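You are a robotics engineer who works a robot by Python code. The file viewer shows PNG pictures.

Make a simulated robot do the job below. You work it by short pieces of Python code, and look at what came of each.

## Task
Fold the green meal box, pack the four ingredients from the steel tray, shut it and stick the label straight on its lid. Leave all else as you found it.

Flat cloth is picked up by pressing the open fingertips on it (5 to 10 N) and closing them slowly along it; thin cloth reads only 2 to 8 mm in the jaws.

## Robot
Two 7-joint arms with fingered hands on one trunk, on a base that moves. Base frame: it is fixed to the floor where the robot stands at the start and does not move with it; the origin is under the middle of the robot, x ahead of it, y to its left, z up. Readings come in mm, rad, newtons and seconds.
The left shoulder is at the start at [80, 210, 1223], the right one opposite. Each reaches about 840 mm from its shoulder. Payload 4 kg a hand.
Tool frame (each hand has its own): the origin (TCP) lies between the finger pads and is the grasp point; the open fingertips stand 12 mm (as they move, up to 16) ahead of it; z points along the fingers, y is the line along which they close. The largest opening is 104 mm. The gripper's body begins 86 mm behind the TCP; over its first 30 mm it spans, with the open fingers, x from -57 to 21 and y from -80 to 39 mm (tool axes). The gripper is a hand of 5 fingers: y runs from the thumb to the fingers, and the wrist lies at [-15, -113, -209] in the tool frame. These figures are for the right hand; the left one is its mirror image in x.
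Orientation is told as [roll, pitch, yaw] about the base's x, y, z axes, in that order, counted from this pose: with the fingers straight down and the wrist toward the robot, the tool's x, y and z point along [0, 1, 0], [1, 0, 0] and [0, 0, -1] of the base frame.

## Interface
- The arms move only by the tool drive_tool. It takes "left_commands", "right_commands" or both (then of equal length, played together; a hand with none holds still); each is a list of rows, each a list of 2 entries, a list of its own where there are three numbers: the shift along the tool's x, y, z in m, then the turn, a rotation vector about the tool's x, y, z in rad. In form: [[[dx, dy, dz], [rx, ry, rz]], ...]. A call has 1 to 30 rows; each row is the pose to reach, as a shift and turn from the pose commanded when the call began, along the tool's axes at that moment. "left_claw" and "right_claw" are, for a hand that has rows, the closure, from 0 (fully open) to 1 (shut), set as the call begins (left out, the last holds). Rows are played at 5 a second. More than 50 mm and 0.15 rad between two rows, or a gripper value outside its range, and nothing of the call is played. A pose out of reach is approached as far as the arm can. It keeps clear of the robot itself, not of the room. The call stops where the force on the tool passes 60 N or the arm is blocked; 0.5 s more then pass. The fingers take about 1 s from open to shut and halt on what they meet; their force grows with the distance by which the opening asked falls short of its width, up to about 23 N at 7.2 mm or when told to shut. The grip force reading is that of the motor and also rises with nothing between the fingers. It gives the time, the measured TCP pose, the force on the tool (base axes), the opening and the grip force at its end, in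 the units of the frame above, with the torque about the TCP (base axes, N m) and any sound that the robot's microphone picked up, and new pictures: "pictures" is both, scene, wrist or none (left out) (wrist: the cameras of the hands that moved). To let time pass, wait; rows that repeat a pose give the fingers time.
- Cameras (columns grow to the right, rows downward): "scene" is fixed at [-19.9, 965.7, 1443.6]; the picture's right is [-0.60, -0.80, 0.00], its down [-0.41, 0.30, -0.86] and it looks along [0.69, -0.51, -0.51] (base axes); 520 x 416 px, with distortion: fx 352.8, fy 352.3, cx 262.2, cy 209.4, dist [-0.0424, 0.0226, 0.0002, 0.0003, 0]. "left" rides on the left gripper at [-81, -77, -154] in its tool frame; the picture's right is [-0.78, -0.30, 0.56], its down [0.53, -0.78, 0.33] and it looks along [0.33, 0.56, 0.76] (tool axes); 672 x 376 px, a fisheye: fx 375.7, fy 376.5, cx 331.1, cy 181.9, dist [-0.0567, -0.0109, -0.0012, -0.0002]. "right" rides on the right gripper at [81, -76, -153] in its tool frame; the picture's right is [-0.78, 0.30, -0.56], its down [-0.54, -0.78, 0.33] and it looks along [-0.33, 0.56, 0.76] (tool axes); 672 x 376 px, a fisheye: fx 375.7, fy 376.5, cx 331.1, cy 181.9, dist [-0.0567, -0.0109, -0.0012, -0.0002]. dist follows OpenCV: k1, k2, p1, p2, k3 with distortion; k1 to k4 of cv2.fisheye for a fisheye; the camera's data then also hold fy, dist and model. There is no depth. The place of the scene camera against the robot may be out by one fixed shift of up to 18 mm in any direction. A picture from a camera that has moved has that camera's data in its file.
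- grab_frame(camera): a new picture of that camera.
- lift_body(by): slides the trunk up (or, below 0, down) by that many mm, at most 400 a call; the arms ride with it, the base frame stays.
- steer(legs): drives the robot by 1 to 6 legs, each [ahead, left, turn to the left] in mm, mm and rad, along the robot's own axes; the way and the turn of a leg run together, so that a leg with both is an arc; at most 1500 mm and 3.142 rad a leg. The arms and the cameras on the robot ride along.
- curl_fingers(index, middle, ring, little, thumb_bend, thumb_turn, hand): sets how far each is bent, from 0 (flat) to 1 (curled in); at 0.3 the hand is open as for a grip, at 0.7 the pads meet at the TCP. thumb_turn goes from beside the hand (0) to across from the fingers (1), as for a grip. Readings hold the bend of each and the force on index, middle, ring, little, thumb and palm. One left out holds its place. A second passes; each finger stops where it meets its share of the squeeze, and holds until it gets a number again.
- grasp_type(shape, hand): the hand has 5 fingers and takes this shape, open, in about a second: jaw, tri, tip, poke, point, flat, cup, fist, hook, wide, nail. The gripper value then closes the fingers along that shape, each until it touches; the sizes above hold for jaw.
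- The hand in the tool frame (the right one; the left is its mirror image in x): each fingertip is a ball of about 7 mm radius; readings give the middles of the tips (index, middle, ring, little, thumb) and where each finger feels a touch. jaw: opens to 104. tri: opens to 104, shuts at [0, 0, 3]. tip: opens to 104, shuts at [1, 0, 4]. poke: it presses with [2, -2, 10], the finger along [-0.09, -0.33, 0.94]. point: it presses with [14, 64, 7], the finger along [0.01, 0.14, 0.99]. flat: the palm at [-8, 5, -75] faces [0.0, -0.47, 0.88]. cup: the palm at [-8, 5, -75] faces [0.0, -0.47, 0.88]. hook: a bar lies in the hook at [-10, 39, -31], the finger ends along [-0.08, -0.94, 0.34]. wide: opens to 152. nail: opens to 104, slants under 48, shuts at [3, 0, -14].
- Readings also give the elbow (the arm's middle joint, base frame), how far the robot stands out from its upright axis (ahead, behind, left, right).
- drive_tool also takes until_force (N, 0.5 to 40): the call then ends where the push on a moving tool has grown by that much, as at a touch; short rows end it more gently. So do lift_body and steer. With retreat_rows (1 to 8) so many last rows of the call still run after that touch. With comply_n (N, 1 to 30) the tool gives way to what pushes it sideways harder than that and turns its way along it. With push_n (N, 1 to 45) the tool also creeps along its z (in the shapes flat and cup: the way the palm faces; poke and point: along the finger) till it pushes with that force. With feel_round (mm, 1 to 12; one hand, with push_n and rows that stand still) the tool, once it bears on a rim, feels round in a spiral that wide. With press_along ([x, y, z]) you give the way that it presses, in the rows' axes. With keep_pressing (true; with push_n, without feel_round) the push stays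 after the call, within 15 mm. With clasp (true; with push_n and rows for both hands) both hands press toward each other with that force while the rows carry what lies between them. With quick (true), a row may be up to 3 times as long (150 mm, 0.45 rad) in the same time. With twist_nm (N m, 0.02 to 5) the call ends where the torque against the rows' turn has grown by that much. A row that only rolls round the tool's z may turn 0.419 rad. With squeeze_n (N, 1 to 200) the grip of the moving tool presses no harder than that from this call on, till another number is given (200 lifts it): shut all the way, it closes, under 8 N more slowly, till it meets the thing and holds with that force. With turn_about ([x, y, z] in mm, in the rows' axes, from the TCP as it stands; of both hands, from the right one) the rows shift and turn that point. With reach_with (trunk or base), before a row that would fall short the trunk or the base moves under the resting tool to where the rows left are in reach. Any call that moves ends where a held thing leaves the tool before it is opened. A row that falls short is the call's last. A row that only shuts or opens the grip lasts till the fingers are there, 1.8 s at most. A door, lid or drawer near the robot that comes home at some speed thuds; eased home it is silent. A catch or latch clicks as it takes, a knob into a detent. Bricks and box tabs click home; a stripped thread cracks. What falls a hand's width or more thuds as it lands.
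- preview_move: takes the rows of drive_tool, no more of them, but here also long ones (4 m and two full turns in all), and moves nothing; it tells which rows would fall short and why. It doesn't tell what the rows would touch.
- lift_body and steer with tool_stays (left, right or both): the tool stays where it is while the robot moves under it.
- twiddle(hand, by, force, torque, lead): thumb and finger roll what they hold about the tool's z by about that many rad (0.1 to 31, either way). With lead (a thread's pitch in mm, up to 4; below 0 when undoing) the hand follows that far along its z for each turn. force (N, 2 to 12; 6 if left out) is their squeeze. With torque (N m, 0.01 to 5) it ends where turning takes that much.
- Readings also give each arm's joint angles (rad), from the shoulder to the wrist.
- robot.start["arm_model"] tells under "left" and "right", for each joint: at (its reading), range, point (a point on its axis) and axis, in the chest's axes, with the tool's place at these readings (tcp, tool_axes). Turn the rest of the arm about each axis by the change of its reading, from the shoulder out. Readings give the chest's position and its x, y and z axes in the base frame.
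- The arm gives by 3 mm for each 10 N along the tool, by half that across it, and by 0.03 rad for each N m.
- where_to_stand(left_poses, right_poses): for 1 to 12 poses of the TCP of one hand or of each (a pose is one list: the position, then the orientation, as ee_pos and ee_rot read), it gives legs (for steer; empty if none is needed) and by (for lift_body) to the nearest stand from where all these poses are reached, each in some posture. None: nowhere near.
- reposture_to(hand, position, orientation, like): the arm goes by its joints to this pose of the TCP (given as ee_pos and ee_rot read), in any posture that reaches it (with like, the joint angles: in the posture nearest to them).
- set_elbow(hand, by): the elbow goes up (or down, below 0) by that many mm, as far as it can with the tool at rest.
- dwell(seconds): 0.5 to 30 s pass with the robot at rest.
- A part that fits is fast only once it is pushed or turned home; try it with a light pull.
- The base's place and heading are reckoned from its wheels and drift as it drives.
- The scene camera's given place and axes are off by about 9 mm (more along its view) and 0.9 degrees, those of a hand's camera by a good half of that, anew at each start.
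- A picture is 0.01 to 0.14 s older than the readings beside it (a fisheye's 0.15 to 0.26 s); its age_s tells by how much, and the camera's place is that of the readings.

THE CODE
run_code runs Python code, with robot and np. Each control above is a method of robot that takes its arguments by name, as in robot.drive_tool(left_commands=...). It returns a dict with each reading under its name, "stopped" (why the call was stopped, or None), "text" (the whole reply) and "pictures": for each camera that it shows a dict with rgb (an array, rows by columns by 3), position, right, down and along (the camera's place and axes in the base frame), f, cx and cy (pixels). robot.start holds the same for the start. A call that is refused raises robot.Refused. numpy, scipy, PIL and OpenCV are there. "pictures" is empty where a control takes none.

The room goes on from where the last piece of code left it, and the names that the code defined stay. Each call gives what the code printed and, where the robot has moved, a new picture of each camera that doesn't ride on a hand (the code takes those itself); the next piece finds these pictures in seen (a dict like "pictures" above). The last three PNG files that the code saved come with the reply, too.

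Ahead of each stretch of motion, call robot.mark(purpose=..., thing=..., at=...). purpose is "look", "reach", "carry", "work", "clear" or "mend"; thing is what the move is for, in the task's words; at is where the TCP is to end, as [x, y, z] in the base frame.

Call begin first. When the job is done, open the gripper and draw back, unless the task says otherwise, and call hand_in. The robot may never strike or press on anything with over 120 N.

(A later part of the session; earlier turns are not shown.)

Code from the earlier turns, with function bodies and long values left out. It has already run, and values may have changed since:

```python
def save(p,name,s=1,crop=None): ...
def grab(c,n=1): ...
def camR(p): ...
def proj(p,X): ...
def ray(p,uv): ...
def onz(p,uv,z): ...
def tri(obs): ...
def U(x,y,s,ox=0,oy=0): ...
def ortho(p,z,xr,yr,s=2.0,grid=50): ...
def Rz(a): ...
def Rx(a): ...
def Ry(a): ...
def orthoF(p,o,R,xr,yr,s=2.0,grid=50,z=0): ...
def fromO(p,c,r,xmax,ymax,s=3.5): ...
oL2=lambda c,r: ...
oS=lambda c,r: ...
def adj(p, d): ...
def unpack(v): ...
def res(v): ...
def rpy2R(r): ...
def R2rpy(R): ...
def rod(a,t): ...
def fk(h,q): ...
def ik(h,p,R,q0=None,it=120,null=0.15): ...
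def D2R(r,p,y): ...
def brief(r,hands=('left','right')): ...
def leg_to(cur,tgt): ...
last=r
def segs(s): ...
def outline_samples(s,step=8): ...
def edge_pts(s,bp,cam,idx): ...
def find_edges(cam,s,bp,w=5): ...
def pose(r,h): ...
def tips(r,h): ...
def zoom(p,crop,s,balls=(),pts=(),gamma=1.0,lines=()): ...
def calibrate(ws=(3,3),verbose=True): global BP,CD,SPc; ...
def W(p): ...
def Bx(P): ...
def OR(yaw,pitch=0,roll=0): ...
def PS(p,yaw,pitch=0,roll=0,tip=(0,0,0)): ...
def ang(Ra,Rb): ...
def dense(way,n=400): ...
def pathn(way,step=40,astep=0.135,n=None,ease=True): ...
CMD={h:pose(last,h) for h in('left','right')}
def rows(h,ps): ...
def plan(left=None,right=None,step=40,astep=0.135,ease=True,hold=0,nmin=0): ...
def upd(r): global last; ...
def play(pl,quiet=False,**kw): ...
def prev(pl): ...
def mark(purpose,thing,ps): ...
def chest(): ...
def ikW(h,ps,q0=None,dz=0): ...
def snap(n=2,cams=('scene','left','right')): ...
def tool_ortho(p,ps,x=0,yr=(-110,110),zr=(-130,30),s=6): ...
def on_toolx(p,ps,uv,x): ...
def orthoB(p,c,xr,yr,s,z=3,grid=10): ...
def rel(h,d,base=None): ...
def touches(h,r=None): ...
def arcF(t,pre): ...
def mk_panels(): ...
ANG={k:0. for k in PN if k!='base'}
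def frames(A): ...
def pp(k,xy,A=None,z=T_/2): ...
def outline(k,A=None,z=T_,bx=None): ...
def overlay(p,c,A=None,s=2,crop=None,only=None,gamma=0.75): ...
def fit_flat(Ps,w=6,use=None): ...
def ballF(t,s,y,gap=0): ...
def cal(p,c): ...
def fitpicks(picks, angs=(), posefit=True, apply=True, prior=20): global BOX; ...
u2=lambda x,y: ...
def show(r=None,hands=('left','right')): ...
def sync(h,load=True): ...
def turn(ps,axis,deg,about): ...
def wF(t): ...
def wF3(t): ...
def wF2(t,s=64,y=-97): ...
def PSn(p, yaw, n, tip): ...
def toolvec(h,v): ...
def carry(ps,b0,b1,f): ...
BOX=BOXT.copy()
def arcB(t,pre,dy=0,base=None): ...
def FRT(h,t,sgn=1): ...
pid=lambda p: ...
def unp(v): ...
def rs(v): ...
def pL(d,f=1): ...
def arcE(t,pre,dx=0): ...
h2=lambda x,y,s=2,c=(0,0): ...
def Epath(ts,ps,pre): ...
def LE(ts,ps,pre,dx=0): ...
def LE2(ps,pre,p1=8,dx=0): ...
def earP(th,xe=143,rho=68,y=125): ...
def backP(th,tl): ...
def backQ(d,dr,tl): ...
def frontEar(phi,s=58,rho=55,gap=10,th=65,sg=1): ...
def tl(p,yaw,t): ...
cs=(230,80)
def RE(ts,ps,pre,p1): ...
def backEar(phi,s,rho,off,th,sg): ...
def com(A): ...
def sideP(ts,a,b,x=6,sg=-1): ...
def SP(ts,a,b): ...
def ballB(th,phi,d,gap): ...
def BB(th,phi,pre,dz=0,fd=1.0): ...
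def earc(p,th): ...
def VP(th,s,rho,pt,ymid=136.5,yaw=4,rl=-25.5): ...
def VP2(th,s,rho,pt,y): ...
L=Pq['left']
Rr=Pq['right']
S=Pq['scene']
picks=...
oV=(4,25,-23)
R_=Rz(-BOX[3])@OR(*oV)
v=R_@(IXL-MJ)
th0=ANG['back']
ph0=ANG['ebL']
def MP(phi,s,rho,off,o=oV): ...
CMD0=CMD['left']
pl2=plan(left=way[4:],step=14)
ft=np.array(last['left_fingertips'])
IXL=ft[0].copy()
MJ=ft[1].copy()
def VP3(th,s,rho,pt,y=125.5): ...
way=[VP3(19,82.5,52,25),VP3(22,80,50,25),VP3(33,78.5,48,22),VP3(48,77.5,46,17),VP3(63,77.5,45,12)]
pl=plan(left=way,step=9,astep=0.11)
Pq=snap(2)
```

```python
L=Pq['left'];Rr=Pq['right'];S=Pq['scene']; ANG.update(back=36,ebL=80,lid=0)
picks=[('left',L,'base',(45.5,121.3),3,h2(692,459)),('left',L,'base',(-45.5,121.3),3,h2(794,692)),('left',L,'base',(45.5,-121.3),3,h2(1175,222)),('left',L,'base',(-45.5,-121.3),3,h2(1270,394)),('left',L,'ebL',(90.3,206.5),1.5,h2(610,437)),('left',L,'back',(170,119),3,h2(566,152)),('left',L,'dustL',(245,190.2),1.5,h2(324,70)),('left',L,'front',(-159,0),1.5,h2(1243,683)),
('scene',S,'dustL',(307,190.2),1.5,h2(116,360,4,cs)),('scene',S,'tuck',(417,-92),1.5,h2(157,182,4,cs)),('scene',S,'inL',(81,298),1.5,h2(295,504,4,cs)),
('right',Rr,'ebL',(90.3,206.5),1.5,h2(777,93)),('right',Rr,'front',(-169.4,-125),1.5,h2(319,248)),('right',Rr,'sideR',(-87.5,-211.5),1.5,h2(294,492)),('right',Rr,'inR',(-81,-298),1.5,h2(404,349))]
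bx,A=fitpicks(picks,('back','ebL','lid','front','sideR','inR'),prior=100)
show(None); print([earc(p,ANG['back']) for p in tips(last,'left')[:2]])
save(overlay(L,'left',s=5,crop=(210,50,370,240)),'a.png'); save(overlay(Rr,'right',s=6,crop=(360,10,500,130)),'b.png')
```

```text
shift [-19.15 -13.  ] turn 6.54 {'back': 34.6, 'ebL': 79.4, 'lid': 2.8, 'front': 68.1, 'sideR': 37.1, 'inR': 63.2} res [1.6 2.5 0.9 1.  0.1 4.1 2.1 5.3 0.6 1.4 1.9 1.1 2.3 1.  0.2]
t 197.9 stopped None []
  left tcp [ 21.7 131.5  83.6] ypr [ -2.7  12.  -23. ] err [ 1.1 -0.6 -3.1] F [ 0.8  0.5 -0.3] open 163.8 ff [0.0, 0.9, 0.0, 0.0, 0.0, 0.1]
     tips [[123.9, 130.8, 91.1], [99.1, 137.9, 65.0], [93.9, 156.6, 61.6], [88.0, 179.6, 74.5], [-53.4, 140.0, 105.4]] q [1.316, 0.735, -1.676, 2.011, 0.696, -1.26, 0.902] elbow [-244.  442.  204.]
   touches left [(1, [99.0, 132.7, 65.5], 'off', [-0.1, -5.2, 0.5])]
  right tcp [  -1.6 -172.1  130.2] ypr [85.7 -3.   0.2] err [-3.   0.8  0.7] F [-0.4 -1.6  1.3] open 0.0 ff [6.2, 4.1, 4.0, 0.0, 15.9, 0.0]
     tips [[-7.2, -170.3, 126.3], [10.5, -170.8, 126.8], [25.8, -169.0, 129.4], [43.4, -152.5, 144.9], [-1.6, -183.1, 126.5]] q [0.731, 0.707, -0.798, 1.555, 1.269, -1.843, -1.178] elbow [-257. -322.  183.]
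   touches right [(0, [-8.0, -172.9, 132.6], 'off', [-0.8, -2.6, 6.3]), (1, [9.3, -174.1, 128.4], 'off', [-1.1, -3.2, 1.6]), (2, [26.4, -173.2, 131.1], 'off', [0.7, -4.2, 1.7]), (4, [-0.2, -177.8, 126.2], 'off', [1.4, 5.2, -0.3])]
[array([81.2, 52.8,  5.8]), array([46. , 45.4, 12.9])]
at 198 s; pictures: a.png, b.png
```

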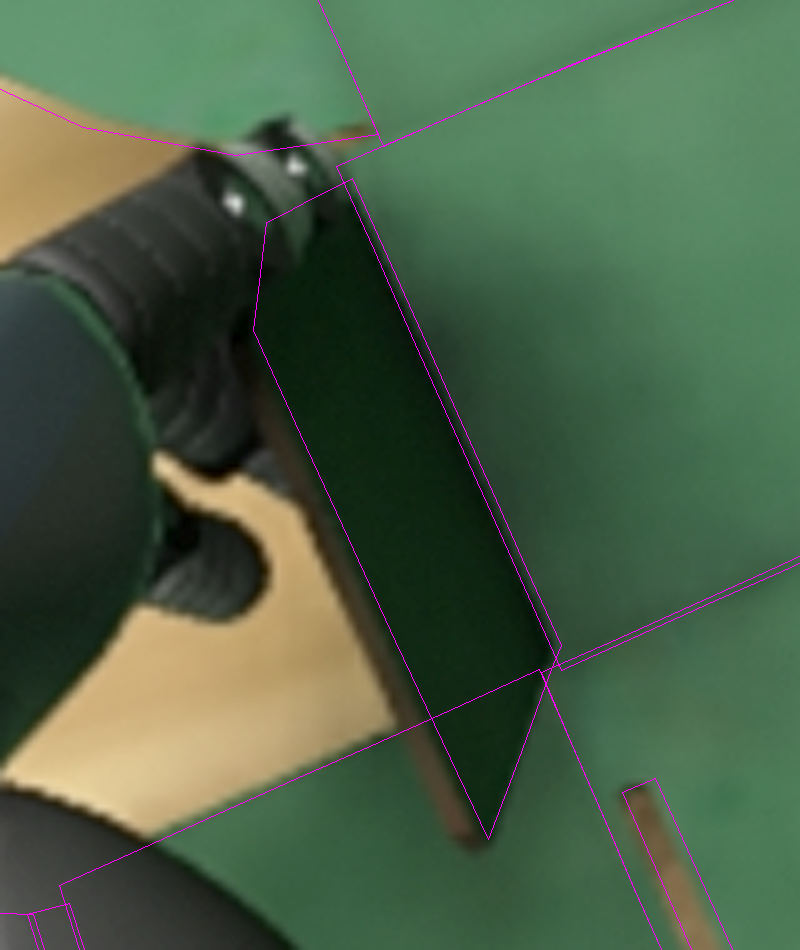

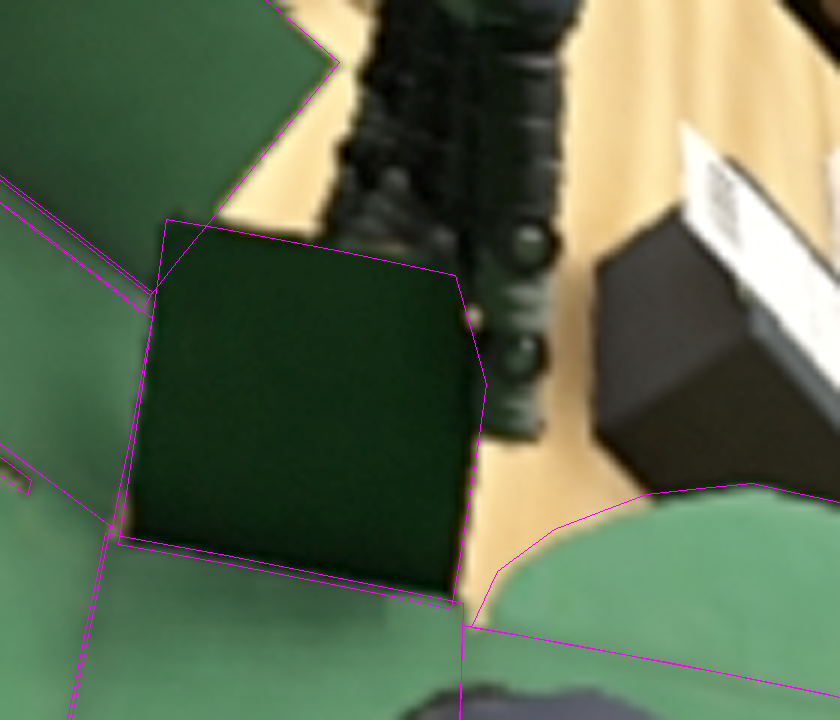

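```python
sync('left',False); ft=np.array(last['left_fingertips']); IXL=ft[0].copy(); MJ=ft[1].copy()
e0=earc(tips(last,'left')[0],ANG['back']); t0=ANG['back']
def VP4(th,s,rho,pt,y,yaw):
    R=OR(yaw,pt,-23); p=backEar(90,s,rho,0,th,1); p[1]=y
    return (W(p)-R@IXL,R)
way=[VP4(t0+(63-t0)*f,e0[0]-d,e0[1]-0.5-2*f,12,125+e0[2]-2*f,-2.7+5*f) for f,d in ((0.2,0.2),(0.5,0.6),(0.75,1.3),(1,2.0))]
for w in way: print(Bx(w[0]+w[1]@MJ).round(1),Bx(w[0]+w[1]@IXL).round(1))
pl=plan(left=way,step=8,astep=0.11); prev(pl)
r=play(pl); print(last['left_fingertips'])
Pq=snap(2); ANG['back']=61; ANG['lid']=-4; ANG['ebL']=86; save(overlay(Pq['left'],'left',s=2),'a.png'); save(overlay(Pq['right'],'right',s=2),'b.png'); save(overlay(Pq['scene'],'scene',s=4,crop=(230,80,450,270)),'c.png')
```

```text
[ 90.4 137.1  67.4] [115.3 130.4  93.5]
[ 76.5 135.9  69.9] [101.5 129.8  95.9]
[ 64.6 134.8  70.1] [ 89.7 129.3  96.1]
[ 52.9 133.8  68.9] [ 78.1 128.8  94.9]
7 rows: every row is in reach
t 200.4 stopped None []
  left tcp [-23.7 119.6  89.7] ypr [  2.2  11.9 -23.5] err [-0.  -1.   2.2] F [ 0.4 -0.4  0.5] open 158.4 ff [0.0, 0.0, 0.0, 0.0, 0.1, 0.0]
     tips [[74.0, 122.2, 93.9], [49.2, 132.1, 70.0], [46.0, 150.7, 67.4], [38.1, 173.2, 80.2], [-99.3, 121.7, 111.3]] q [1.473, 0.675, -1.881, 2.183, 0.522, -1.312, 1.072] elbow [-279.  439.  190.]
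[[-10.7, 94.8, -21.8], [10.6, 75.8, -0.1], [28.9, 73.9, -4.8], [45.4, 64.4, -24.0], [2.3, -78.3, -7.1]]
at 200 s; pictures: scene, a.png, b.png, c.png
```

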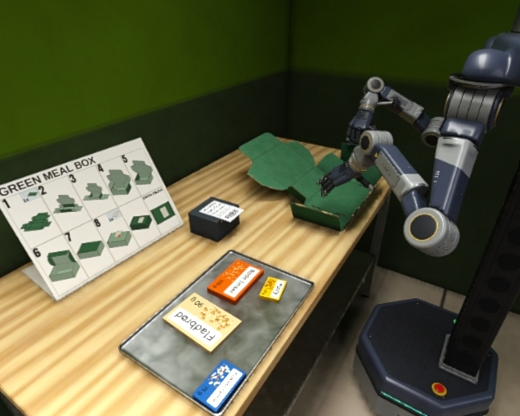

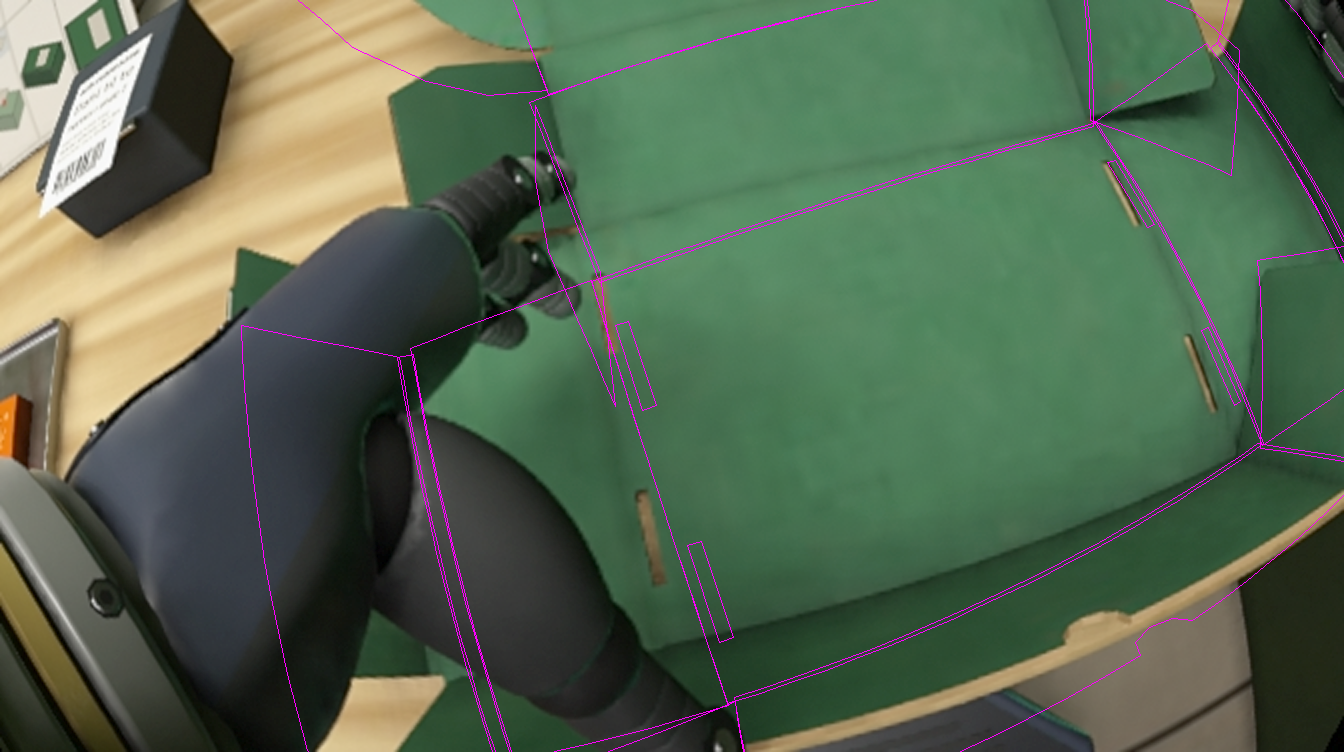

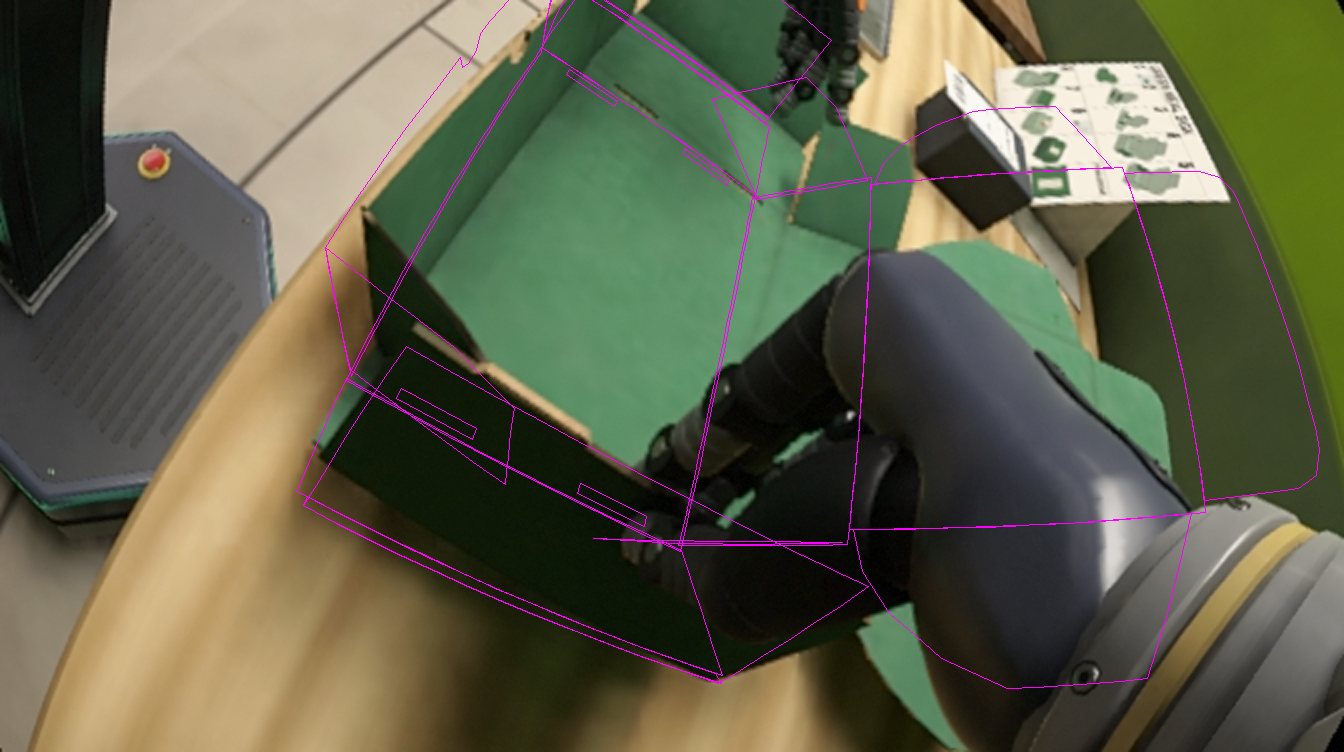

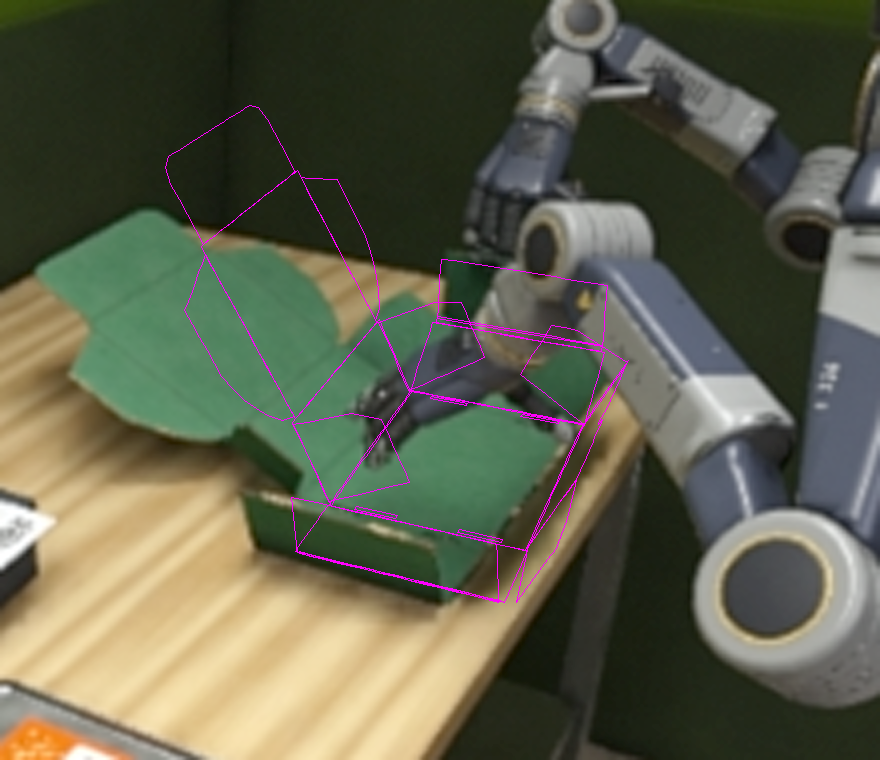

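```python
L=Pq['left'];Rr=Pq['right'];S=Pq['scene']; ANG.update(back=23,ebL=53,lid=0)
picks=[('left',L,'base',(-45.5,121.3),3,h2(650,537)),('left',L,'base',(45.5,-121.3),3,h2(1122,193)),('left',L,'base',(-45.5,-121.3),3,h2(1201,374)),('left',L,'ebL',(151.6,206.5),1.5,h2(389,97)),('left',L,'back',(170,119),3,h2(550,49)),('left',L,'front',(-159,0),1.5,h2(1094,617)),
('scene',S,'dustL',(307,190.2),1.5,h2(69,375,4,cs)),('scene',S,'tuck',(417,-92),1.5,h2(143,210,4,cs)),('scene',S,'inL',(81,298),1.5,h2(243,493,4,cs)),
('right',Rr,'ebL',(151.6,206.5),1.5,h2(913,147)),('right',Rr,'front',(-169.4,-125),1.5,h2(365,209)),('right',Rr,'sideR',(-87.5,-211.5),1.5,h2(314,444)),('right',Rr,'inR',(-81,-298),1.5,h2(415,327))]
bx,A=fitpicks(picks,('back','ebL','lid','front','sideR','inR'),prior=100)
sync('left',False); th0=ANG['back']
pe=backEar(ANG['ebL'],54,70,0,th0,1); print(pe)
w1=rel('left',(0,0,35)); w2=tl((pe[0],164,pe[2]+48),-87,0)
mark('mend','green meal box: left back ear',w2)
pl=plan(left=[w1,w2],step=40); prev(pl)
r=play(pl,quiet=True)
r=upd(robot.grasp_type(shape='tip',hand='left')); show(r)
Pq=snap(2); save(overlay(Pq['left'],'left',s=2),'a.png'); save(overlay(Pq['right'],'right',s=2),'b.png')
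```

```text
shift [14.8   9.37] turn -5.02 {'back': 24.8, 'ebL': 50.5, 'lid': 3.7, 'front': 68.4, 'sideR': 37.6, 'inR': 52.8} res [2.1 2.7 3.8 1.7 2.8 4.5 1.1 0.4 1.3 4.6 2.6 1.  1.5]
[113.41 169.56  73.14]
15 rows: every row is in reach
t 204.8 stopped None []
  left tcp [114.3 165.5 125.9] ypr [-87.1   0.1  -0.1] err [-0.1  1.4  0.8] F [ 0.8 -0.1 -0.7] open 99.5 ff [0.0, 0.0, 0.0, 0.1, 0.0, 0.0]
     tips [[117.6, 106.6, 123.7], [123.3, 169.4, 170.3], [138.9, 173.3, 176.8], [150.4, 176.3, 184.1], [111.7, 224.9, 125.2]] q [0.798, 1.182, -1.321, 1.196, 1.707, -1.374, -1.166] elbow [-149.  411.  301.]
  right tcp [  -0.3 -182.   130. ] ypr [90.4 -3.2  0.2] err [-2.9  0.8  0.5] F [ 0.4 -0.1  0.9] open 0.0 ff [9.4, 3.0, 0.9, 0.0, 13.7, 0.0]
     tips [[-6.1, -180.6, 126.1], [11.6, -179.7, 126.6], [27.8, -178.3, 131.3], [42.8, -162.2, 142.6], [-0.6, -191.4, 127.3]] q [0.735, 0.702, -0.798, 1.559, 1.267, -1.84, -1.176] elbow [-247. -351.  185.]
   touches right [(0, [-6.4, -184.3, 130.3], 'off', [-0.3, -3.7, 4.2]), (1, [10.0, -184.2, 126.7], 'off', [-1.6, -4.5, 0.2]), (2, [27.1, -183.9, 132.5], 'off', [-0.7, -5.6, 1.2]), (4, [-0.1, -187.0, 125.8], 'off', [0.6, 4.4, -1.5])]
at 205 s; pictures: scene, a.png, b.png
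```

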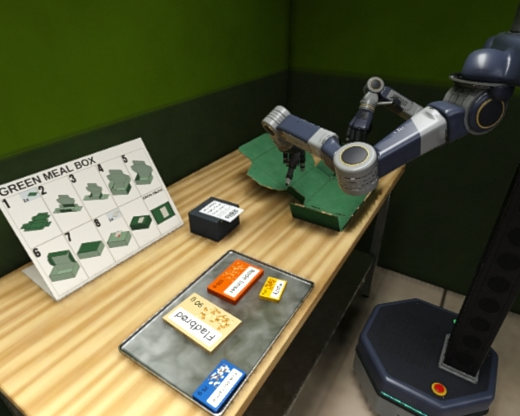

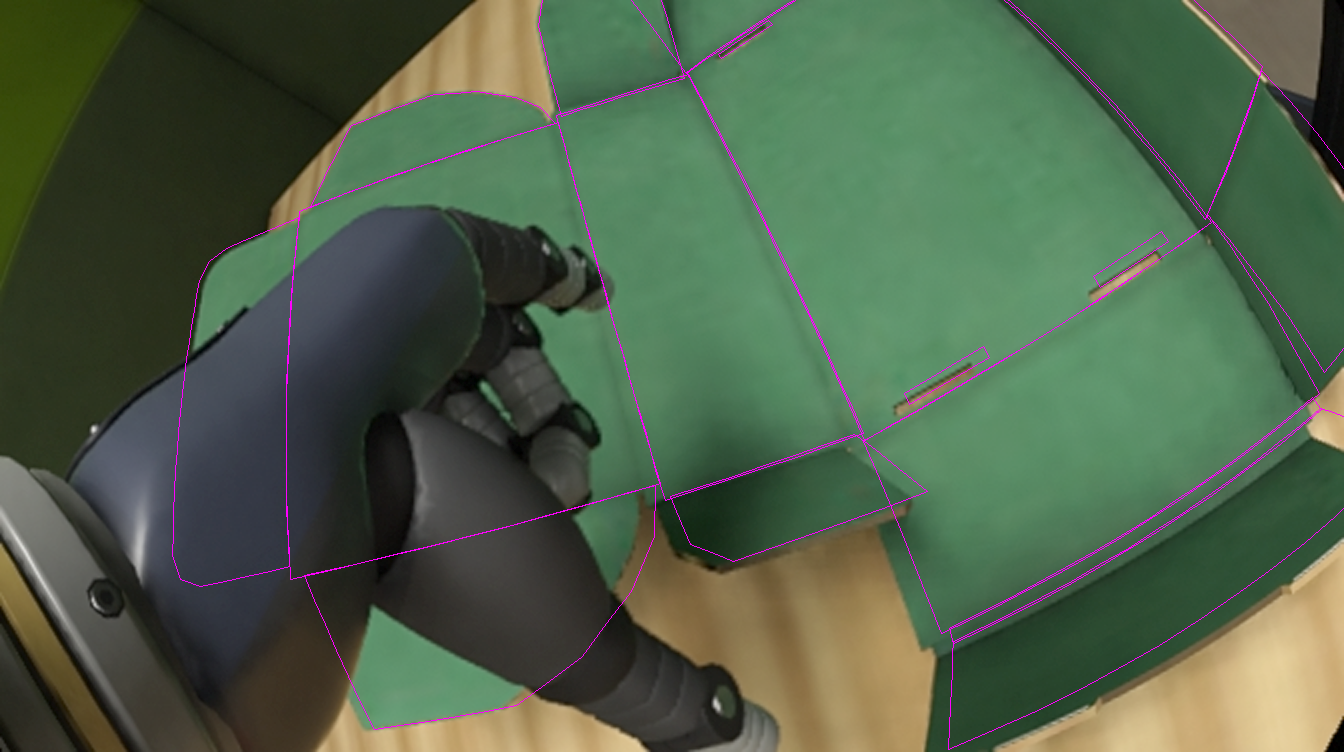

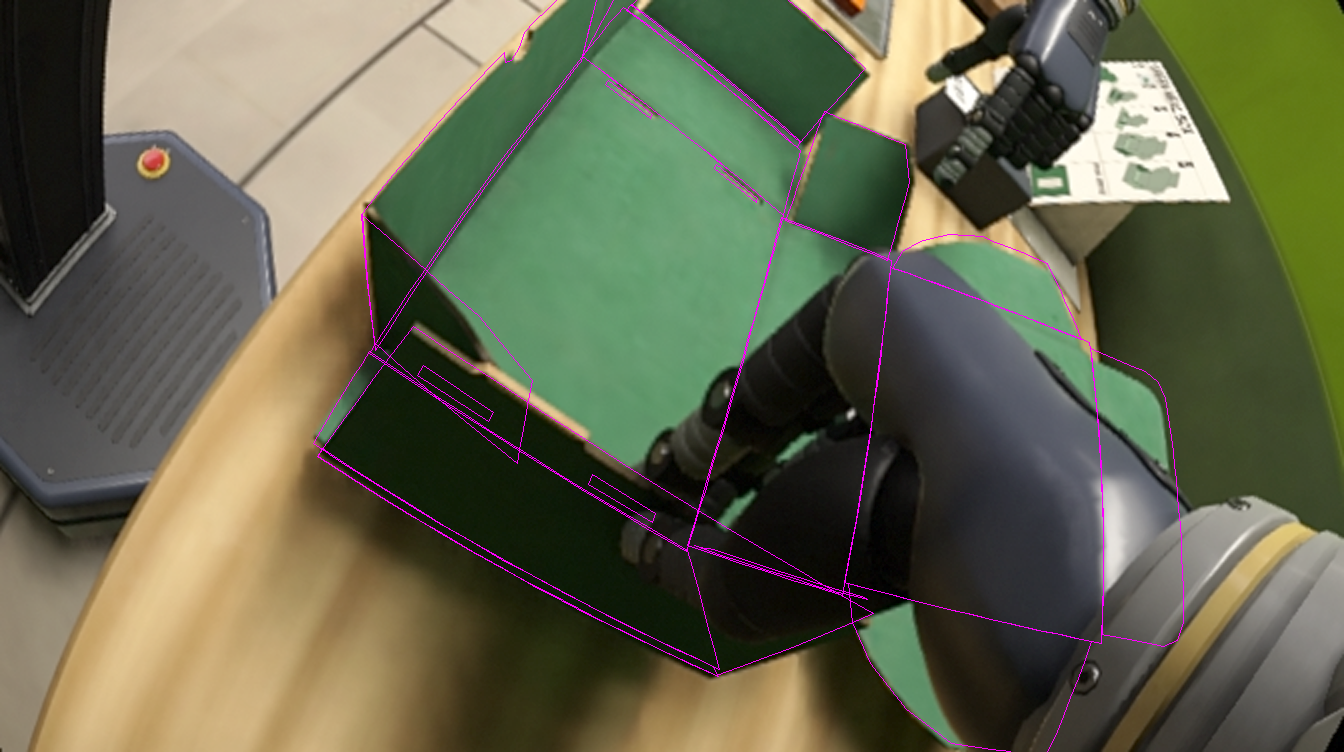

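```python
Pq=snap(2)
show()
save(overlay(Pq['scene'],'scene',s=4,crop=(230,80,450,270)),'a.png')
save(overlay(Pq['left'],'left',s=2),'b.png')
save(overlay(Pq['right'],'right',s=2),'c.png')
```

```text
t 204.8 stopped None []
  left tcp [114.3 165.5 125.9] ypr [-87.1   0.1  -0.1] err [-0.1  1.4  0.8] F [ 0.8 -0.1 -0.7] open 99.5 ff [0.0, 0.0, 0.0, 0.1, 0.0, 0.0]
     tips [[117.6, 106.6, 123.7], [123.3, 169.4, 170.3], [138.9, 173.3, 176.8], [150.4, 176.3, 184.1], [111.7, 224.9, 125.2]] q [0.798, 1.182, -1.321, 1.196, 1.707, -1.374, -1.166] elbow [-149.  411.  301.]
  right tcp [  -0.3 -182.   130. ] ypr [90.4 -3.2  0.2] err [-2.9  0.8  0.5] F [ 0.4 -0.1  0.9] open 0.0 ff [9.4, 3.0, 0.9, 0.0, 13.7, 0.0]
     tips [[-6.1, -180.6, 126.1], [11.6, -179.7, 126.6], [27.8, -178.3, 131.3], [42.8, -162.2, 142.6], [-0.6, -191.4, 127.3]] q [0.735, 0.702, -0.798, 1.559, 1.267, -1.84, -1.176] elbow [-247. -351.  185.]
   touches right [(0, [-6.4, -184.3, 130.3], 'off', [-0.3, -3.7, 4.2]), (1, [10.0, -184.2, 126.7], 'off', [-1.6, -4.5, 0.2]), (2, [27.1, -183.9, 132.5], 'off', [-0.7, -5.6, 1.2]), (4, [-0.1, -187.0, 125.8], 'off', [0.6, 4.4, -1.5])]
at 205 s; pictures: a.png, b.png, c.png
```

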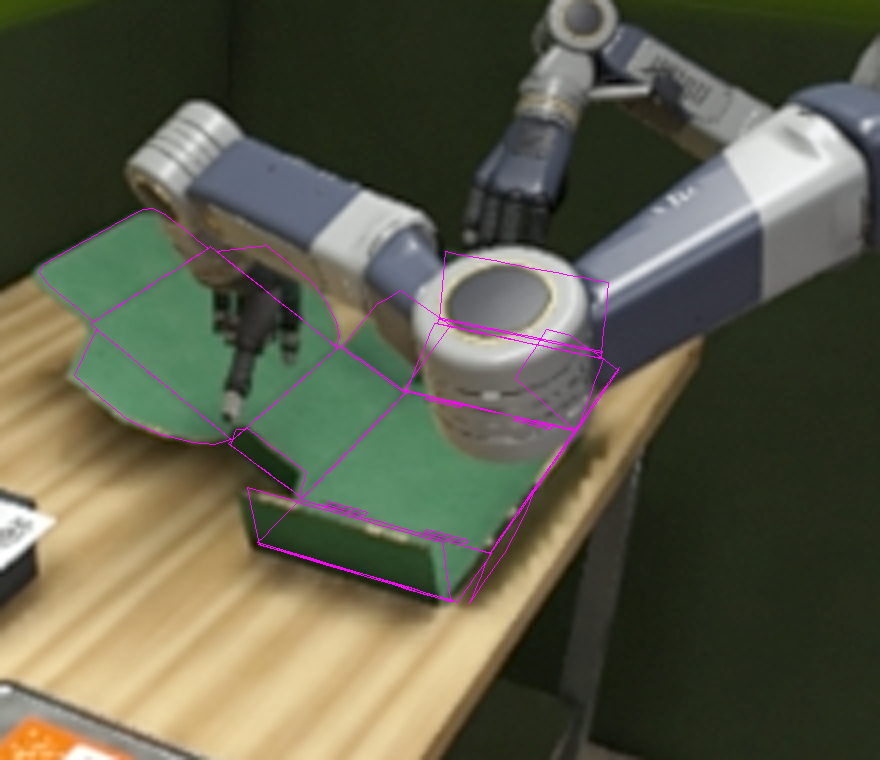

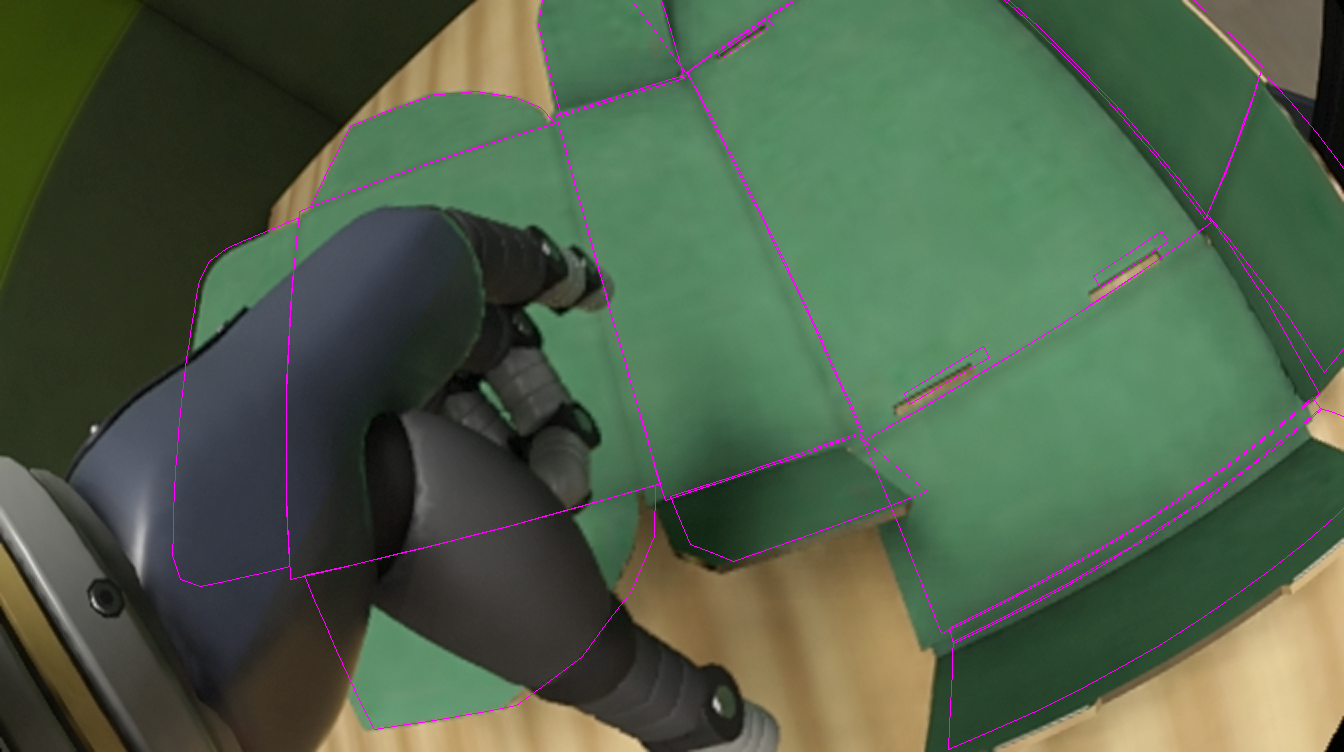

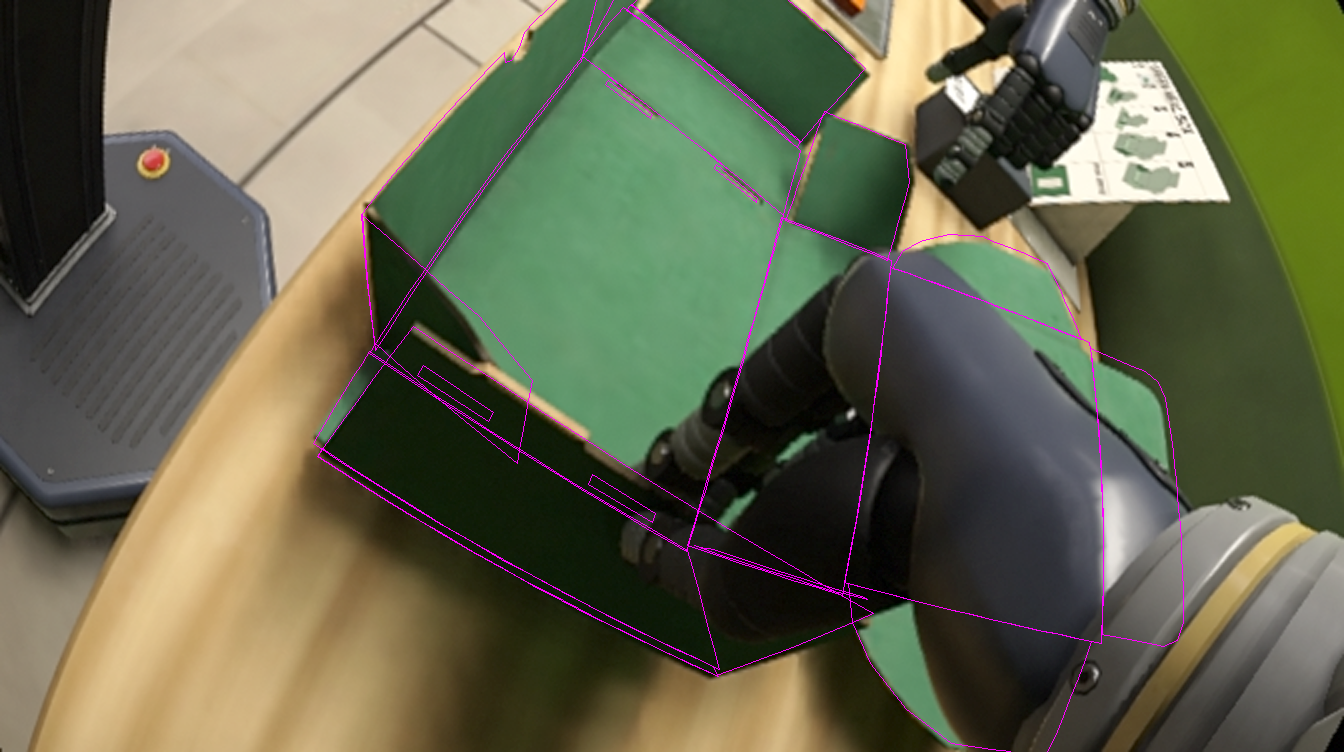

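```python
pin=backEar(90,54,70,0,ANG['back'],1); print(pin, backEar(51,54,70,0,ANG['back'],1))
sync('left',False)
p1=tl([pin[0]+3,168,78],-87,0); p2=tl([pin[0]+2,150,80],-88,0); p3=tl([pin[0]+1,127,pin[2]-1],-90,0)
pl=plan(left=[p1,p2,p3],step=14)
prev(pl)
mark('reach','left back ear of the meal box',p3)
r=play(pl,left_claw=0.55)
Pq=snap(2)
save(overlay(Pq['left'],'left',s=2),'b.png')
save(overlay(Pq['right'],'right',s=2),'c.png')
```

```text
[106.69 125.    87.69] [113.23 169.05  73.52]
8 rows: every row is in reach
t 206.9 stopped None []
  left tcp [107.8 125.9  89.5] ypr [-89.8   0.3  -0.2] err [-0.9 -1.1 -1.2] F [0.3 0.7 0.3] open 46.7 ff [0.0, 0.0, 0.0, 0.0, 0.4, 0.0]
     tips [[108.0, 95.7, 85.3], [116.6, 129.8, 136.4], [133.2, 132.1, 144.7], [144.6, 133.5, 151.3], [108.7, 157.4, 86.6]] q [0.726, 1.129, -1.375, 1.187, 1.676, -1.293, -1.176] elbow [-140.  393.  293.]
   touches left [(4, [106.6, 150.8, 89.5], 'off', [-2.1, -6.6, 3.0])]
at 207 s; pictures: scene, b.png, c.png
```

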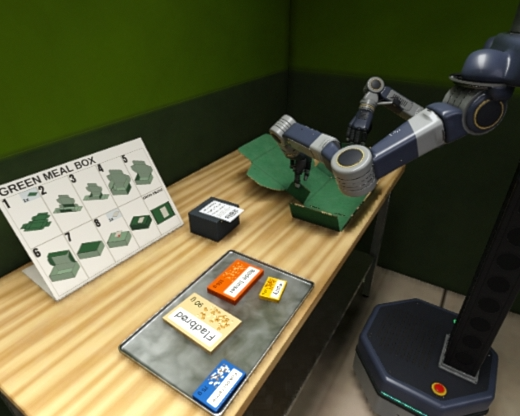

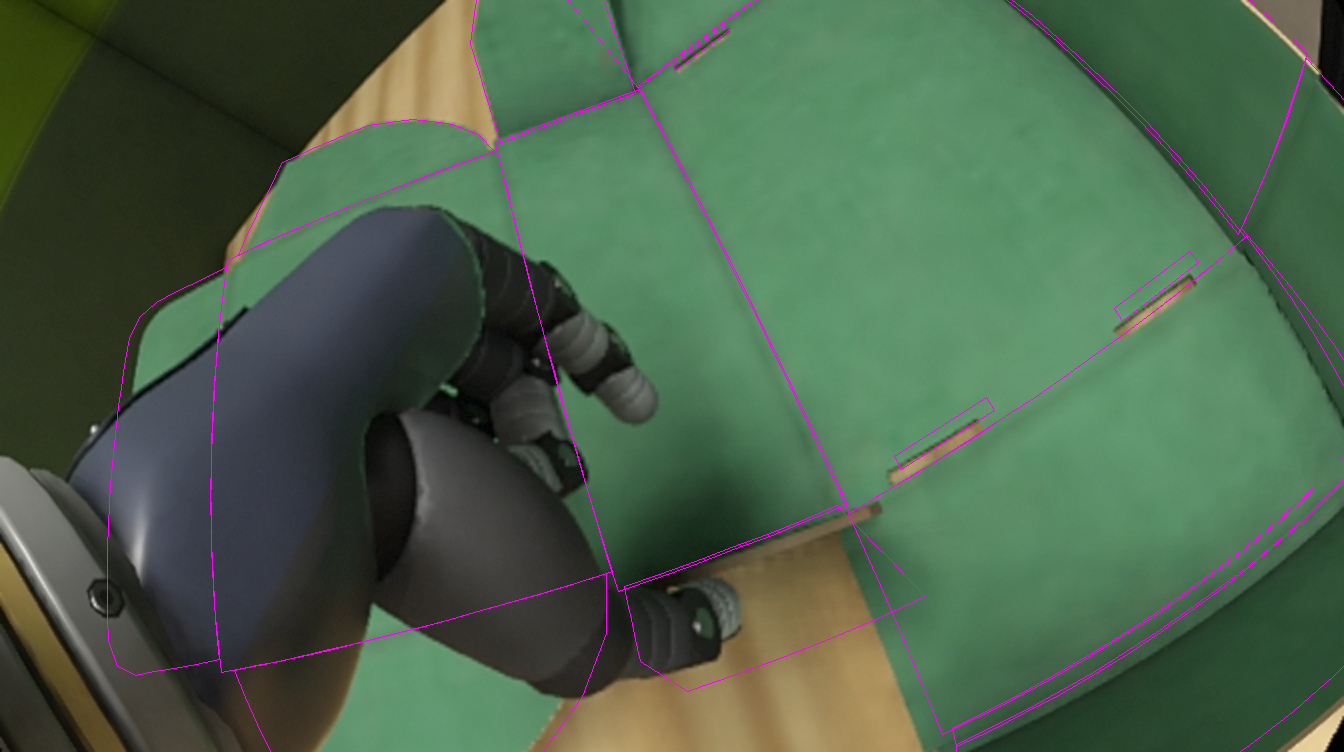

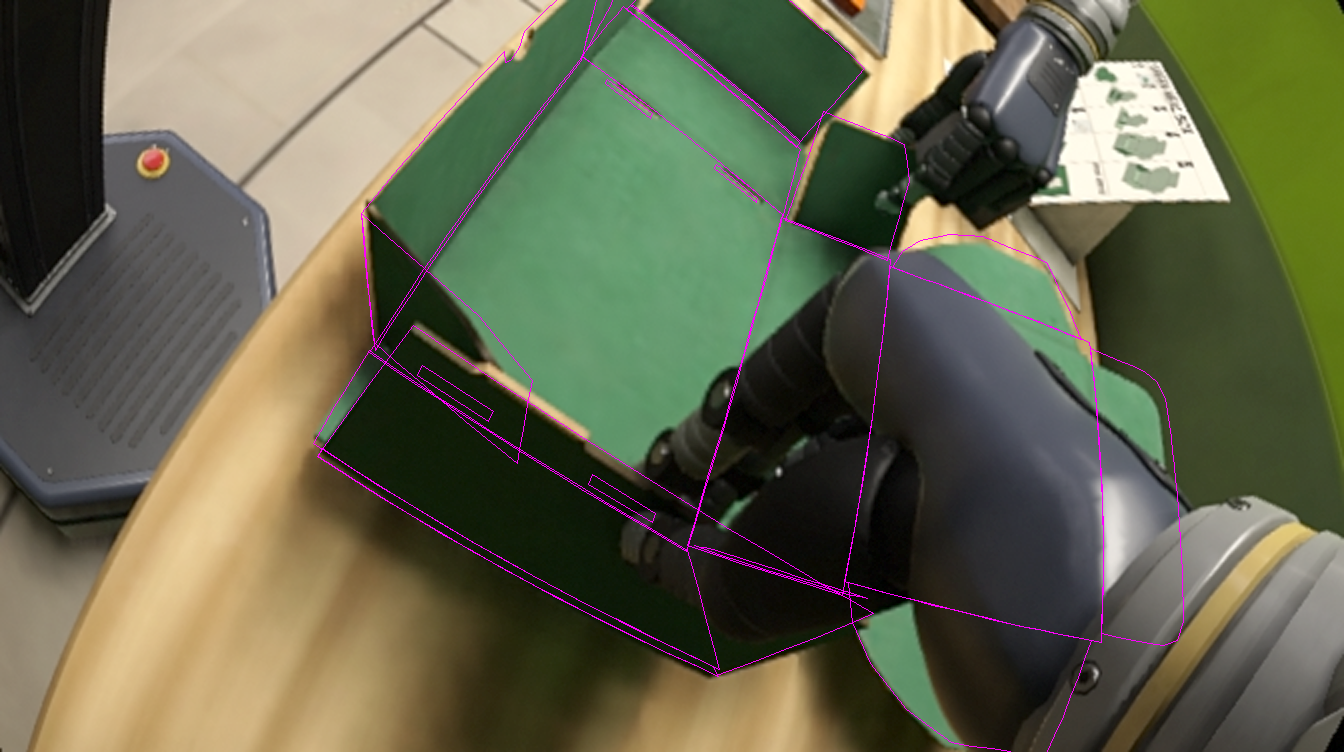

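```python
p4=tl([107,127,84],-90,0)
pl=plan(left=[p4],step=14,hold=3)
mark('reach','left back ear of the meal box',p4)
r=play(pl,left_claw=1.0,squeeze_n=18)
Pq=snap(2)
A=dict(ANG); A['ebL']=90
save(overlay(Pq['left'],'left',A,s=2),'b.png')
save(overlay(Pq['right'],'right',A,s=2),'c.png')
```

```text
t 208.2 stopped None []
  left tcp [108.3 126.9  86.3] ypr [-89.8   0.2  -0.2] err [ 0.3 -0.1 -1.7] F [0.1 1.3 0.4] open 24.1 ff [0.0, 0.0, 0.1, 0.1, 0.4, 0.0]
     tips [[107.4, 110.0, 82.4], [117.1, 130.9, 133.2], [133.7, 133.2, 141.4], [145.1, 134.6, 148.1], [108.4, 151.4, 83.9]] q [0.724, 1.126, -1.375, 1.18, 1.676, -1.293, -1.183] elbow [-142.  387.  289.]
     mean F [-0.08  0.35  0.08]
at 208 s; pictures: scene, b.png, c.png
```

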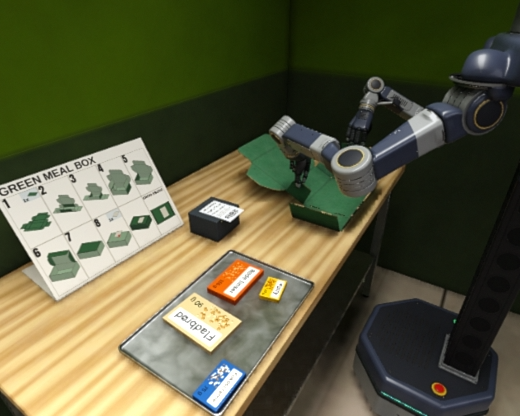

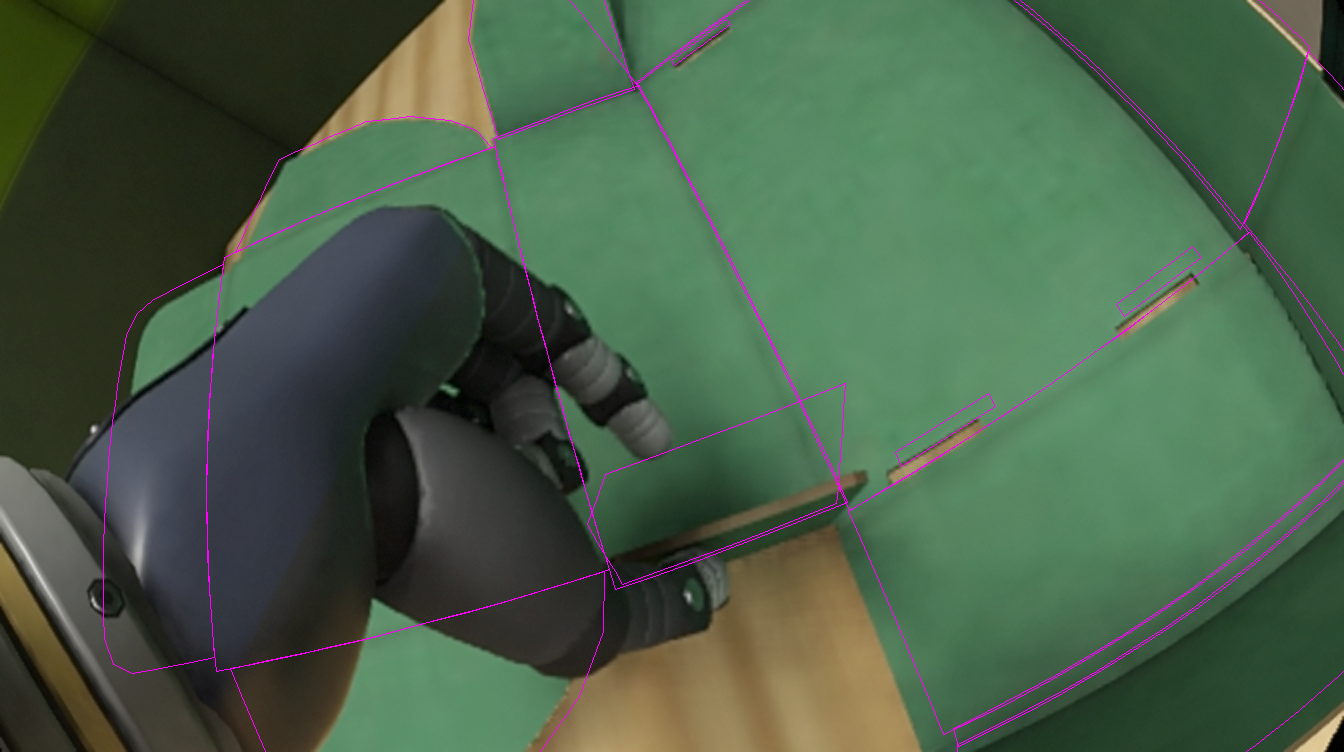

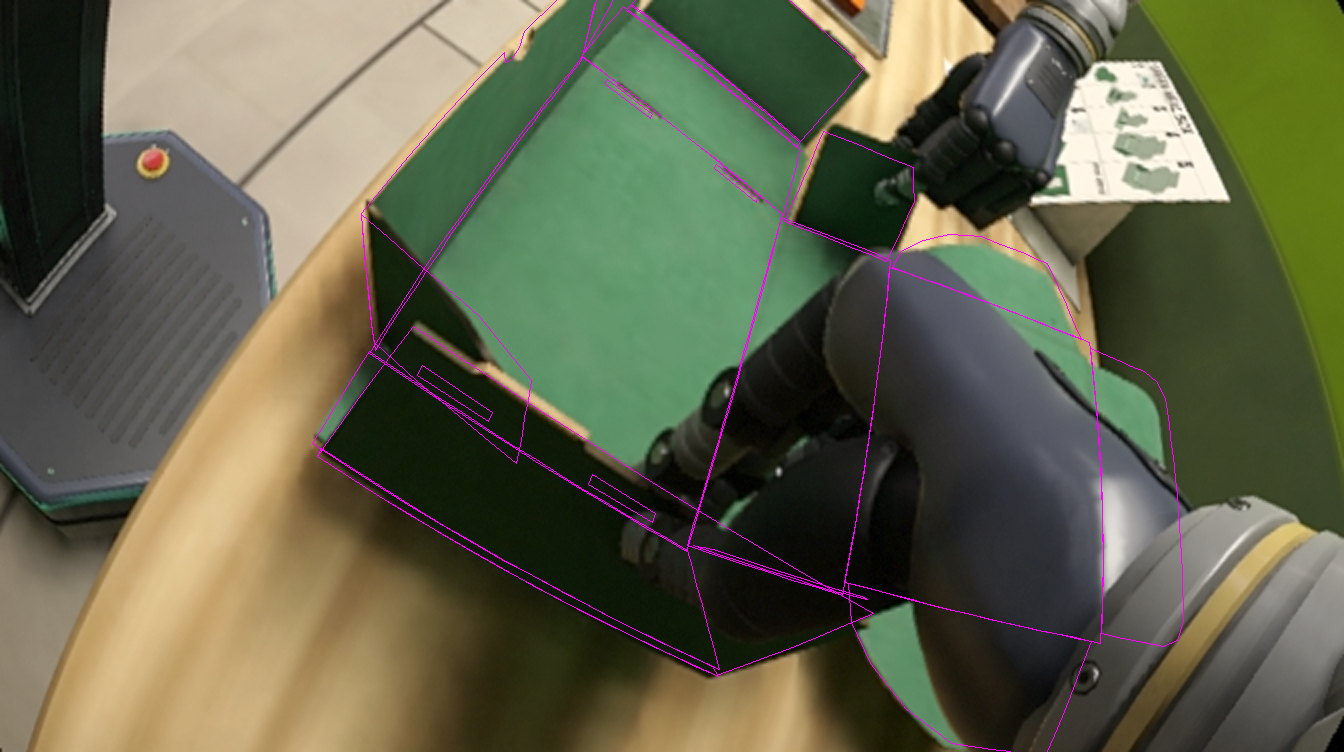

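```python
r=upd(robot.drive_tool(left_commands=[[[0,0,0],[0,0,0]]],left_claw=1.0)); 
show(last,('left',))
Pq=snap(2)
A=dict(ANG); A['ebL']=90
save(overlay(Pq['left'],'left',A,s=2),'b.png')
save(overlay(Pq['right'],'right',A,s=2),'c.png')
```

```text
t 210.0 stopped None []
  left tcp [108.3 126.8  86.6] ypr [-89.6   0.2  -0.2] err [ 0.3 -0.2 -1.4] F [-0.5 -0.   0.8] open 2.0 ff [15.1, 0.1, 0.0, 0.0, 15.3, 0.1]
     tips [[105.4, 128.5, 84.9], [117.1, 129.2, 143.4], [133.1, 133.8, 150.0], [144.8, 135.0, 155.7], [107.7, 140.5, 84.6]] q [0.726, 1.126, -1.375, 1.18, 1.676, -1.292, -1.183] elbow [-142.  387.  289.]
     mean F [-0.09  0.41  0.12]
   touches left [(0, [106.2, 132.6, 84.6], 'off', [0.9, 4.1, -0.3]), (4, [106.7, 136.2, 84.9], 'off', [-1.0, -4.3, 0.3])]
at 210 s; pictures: scene, b.png, c.png
```

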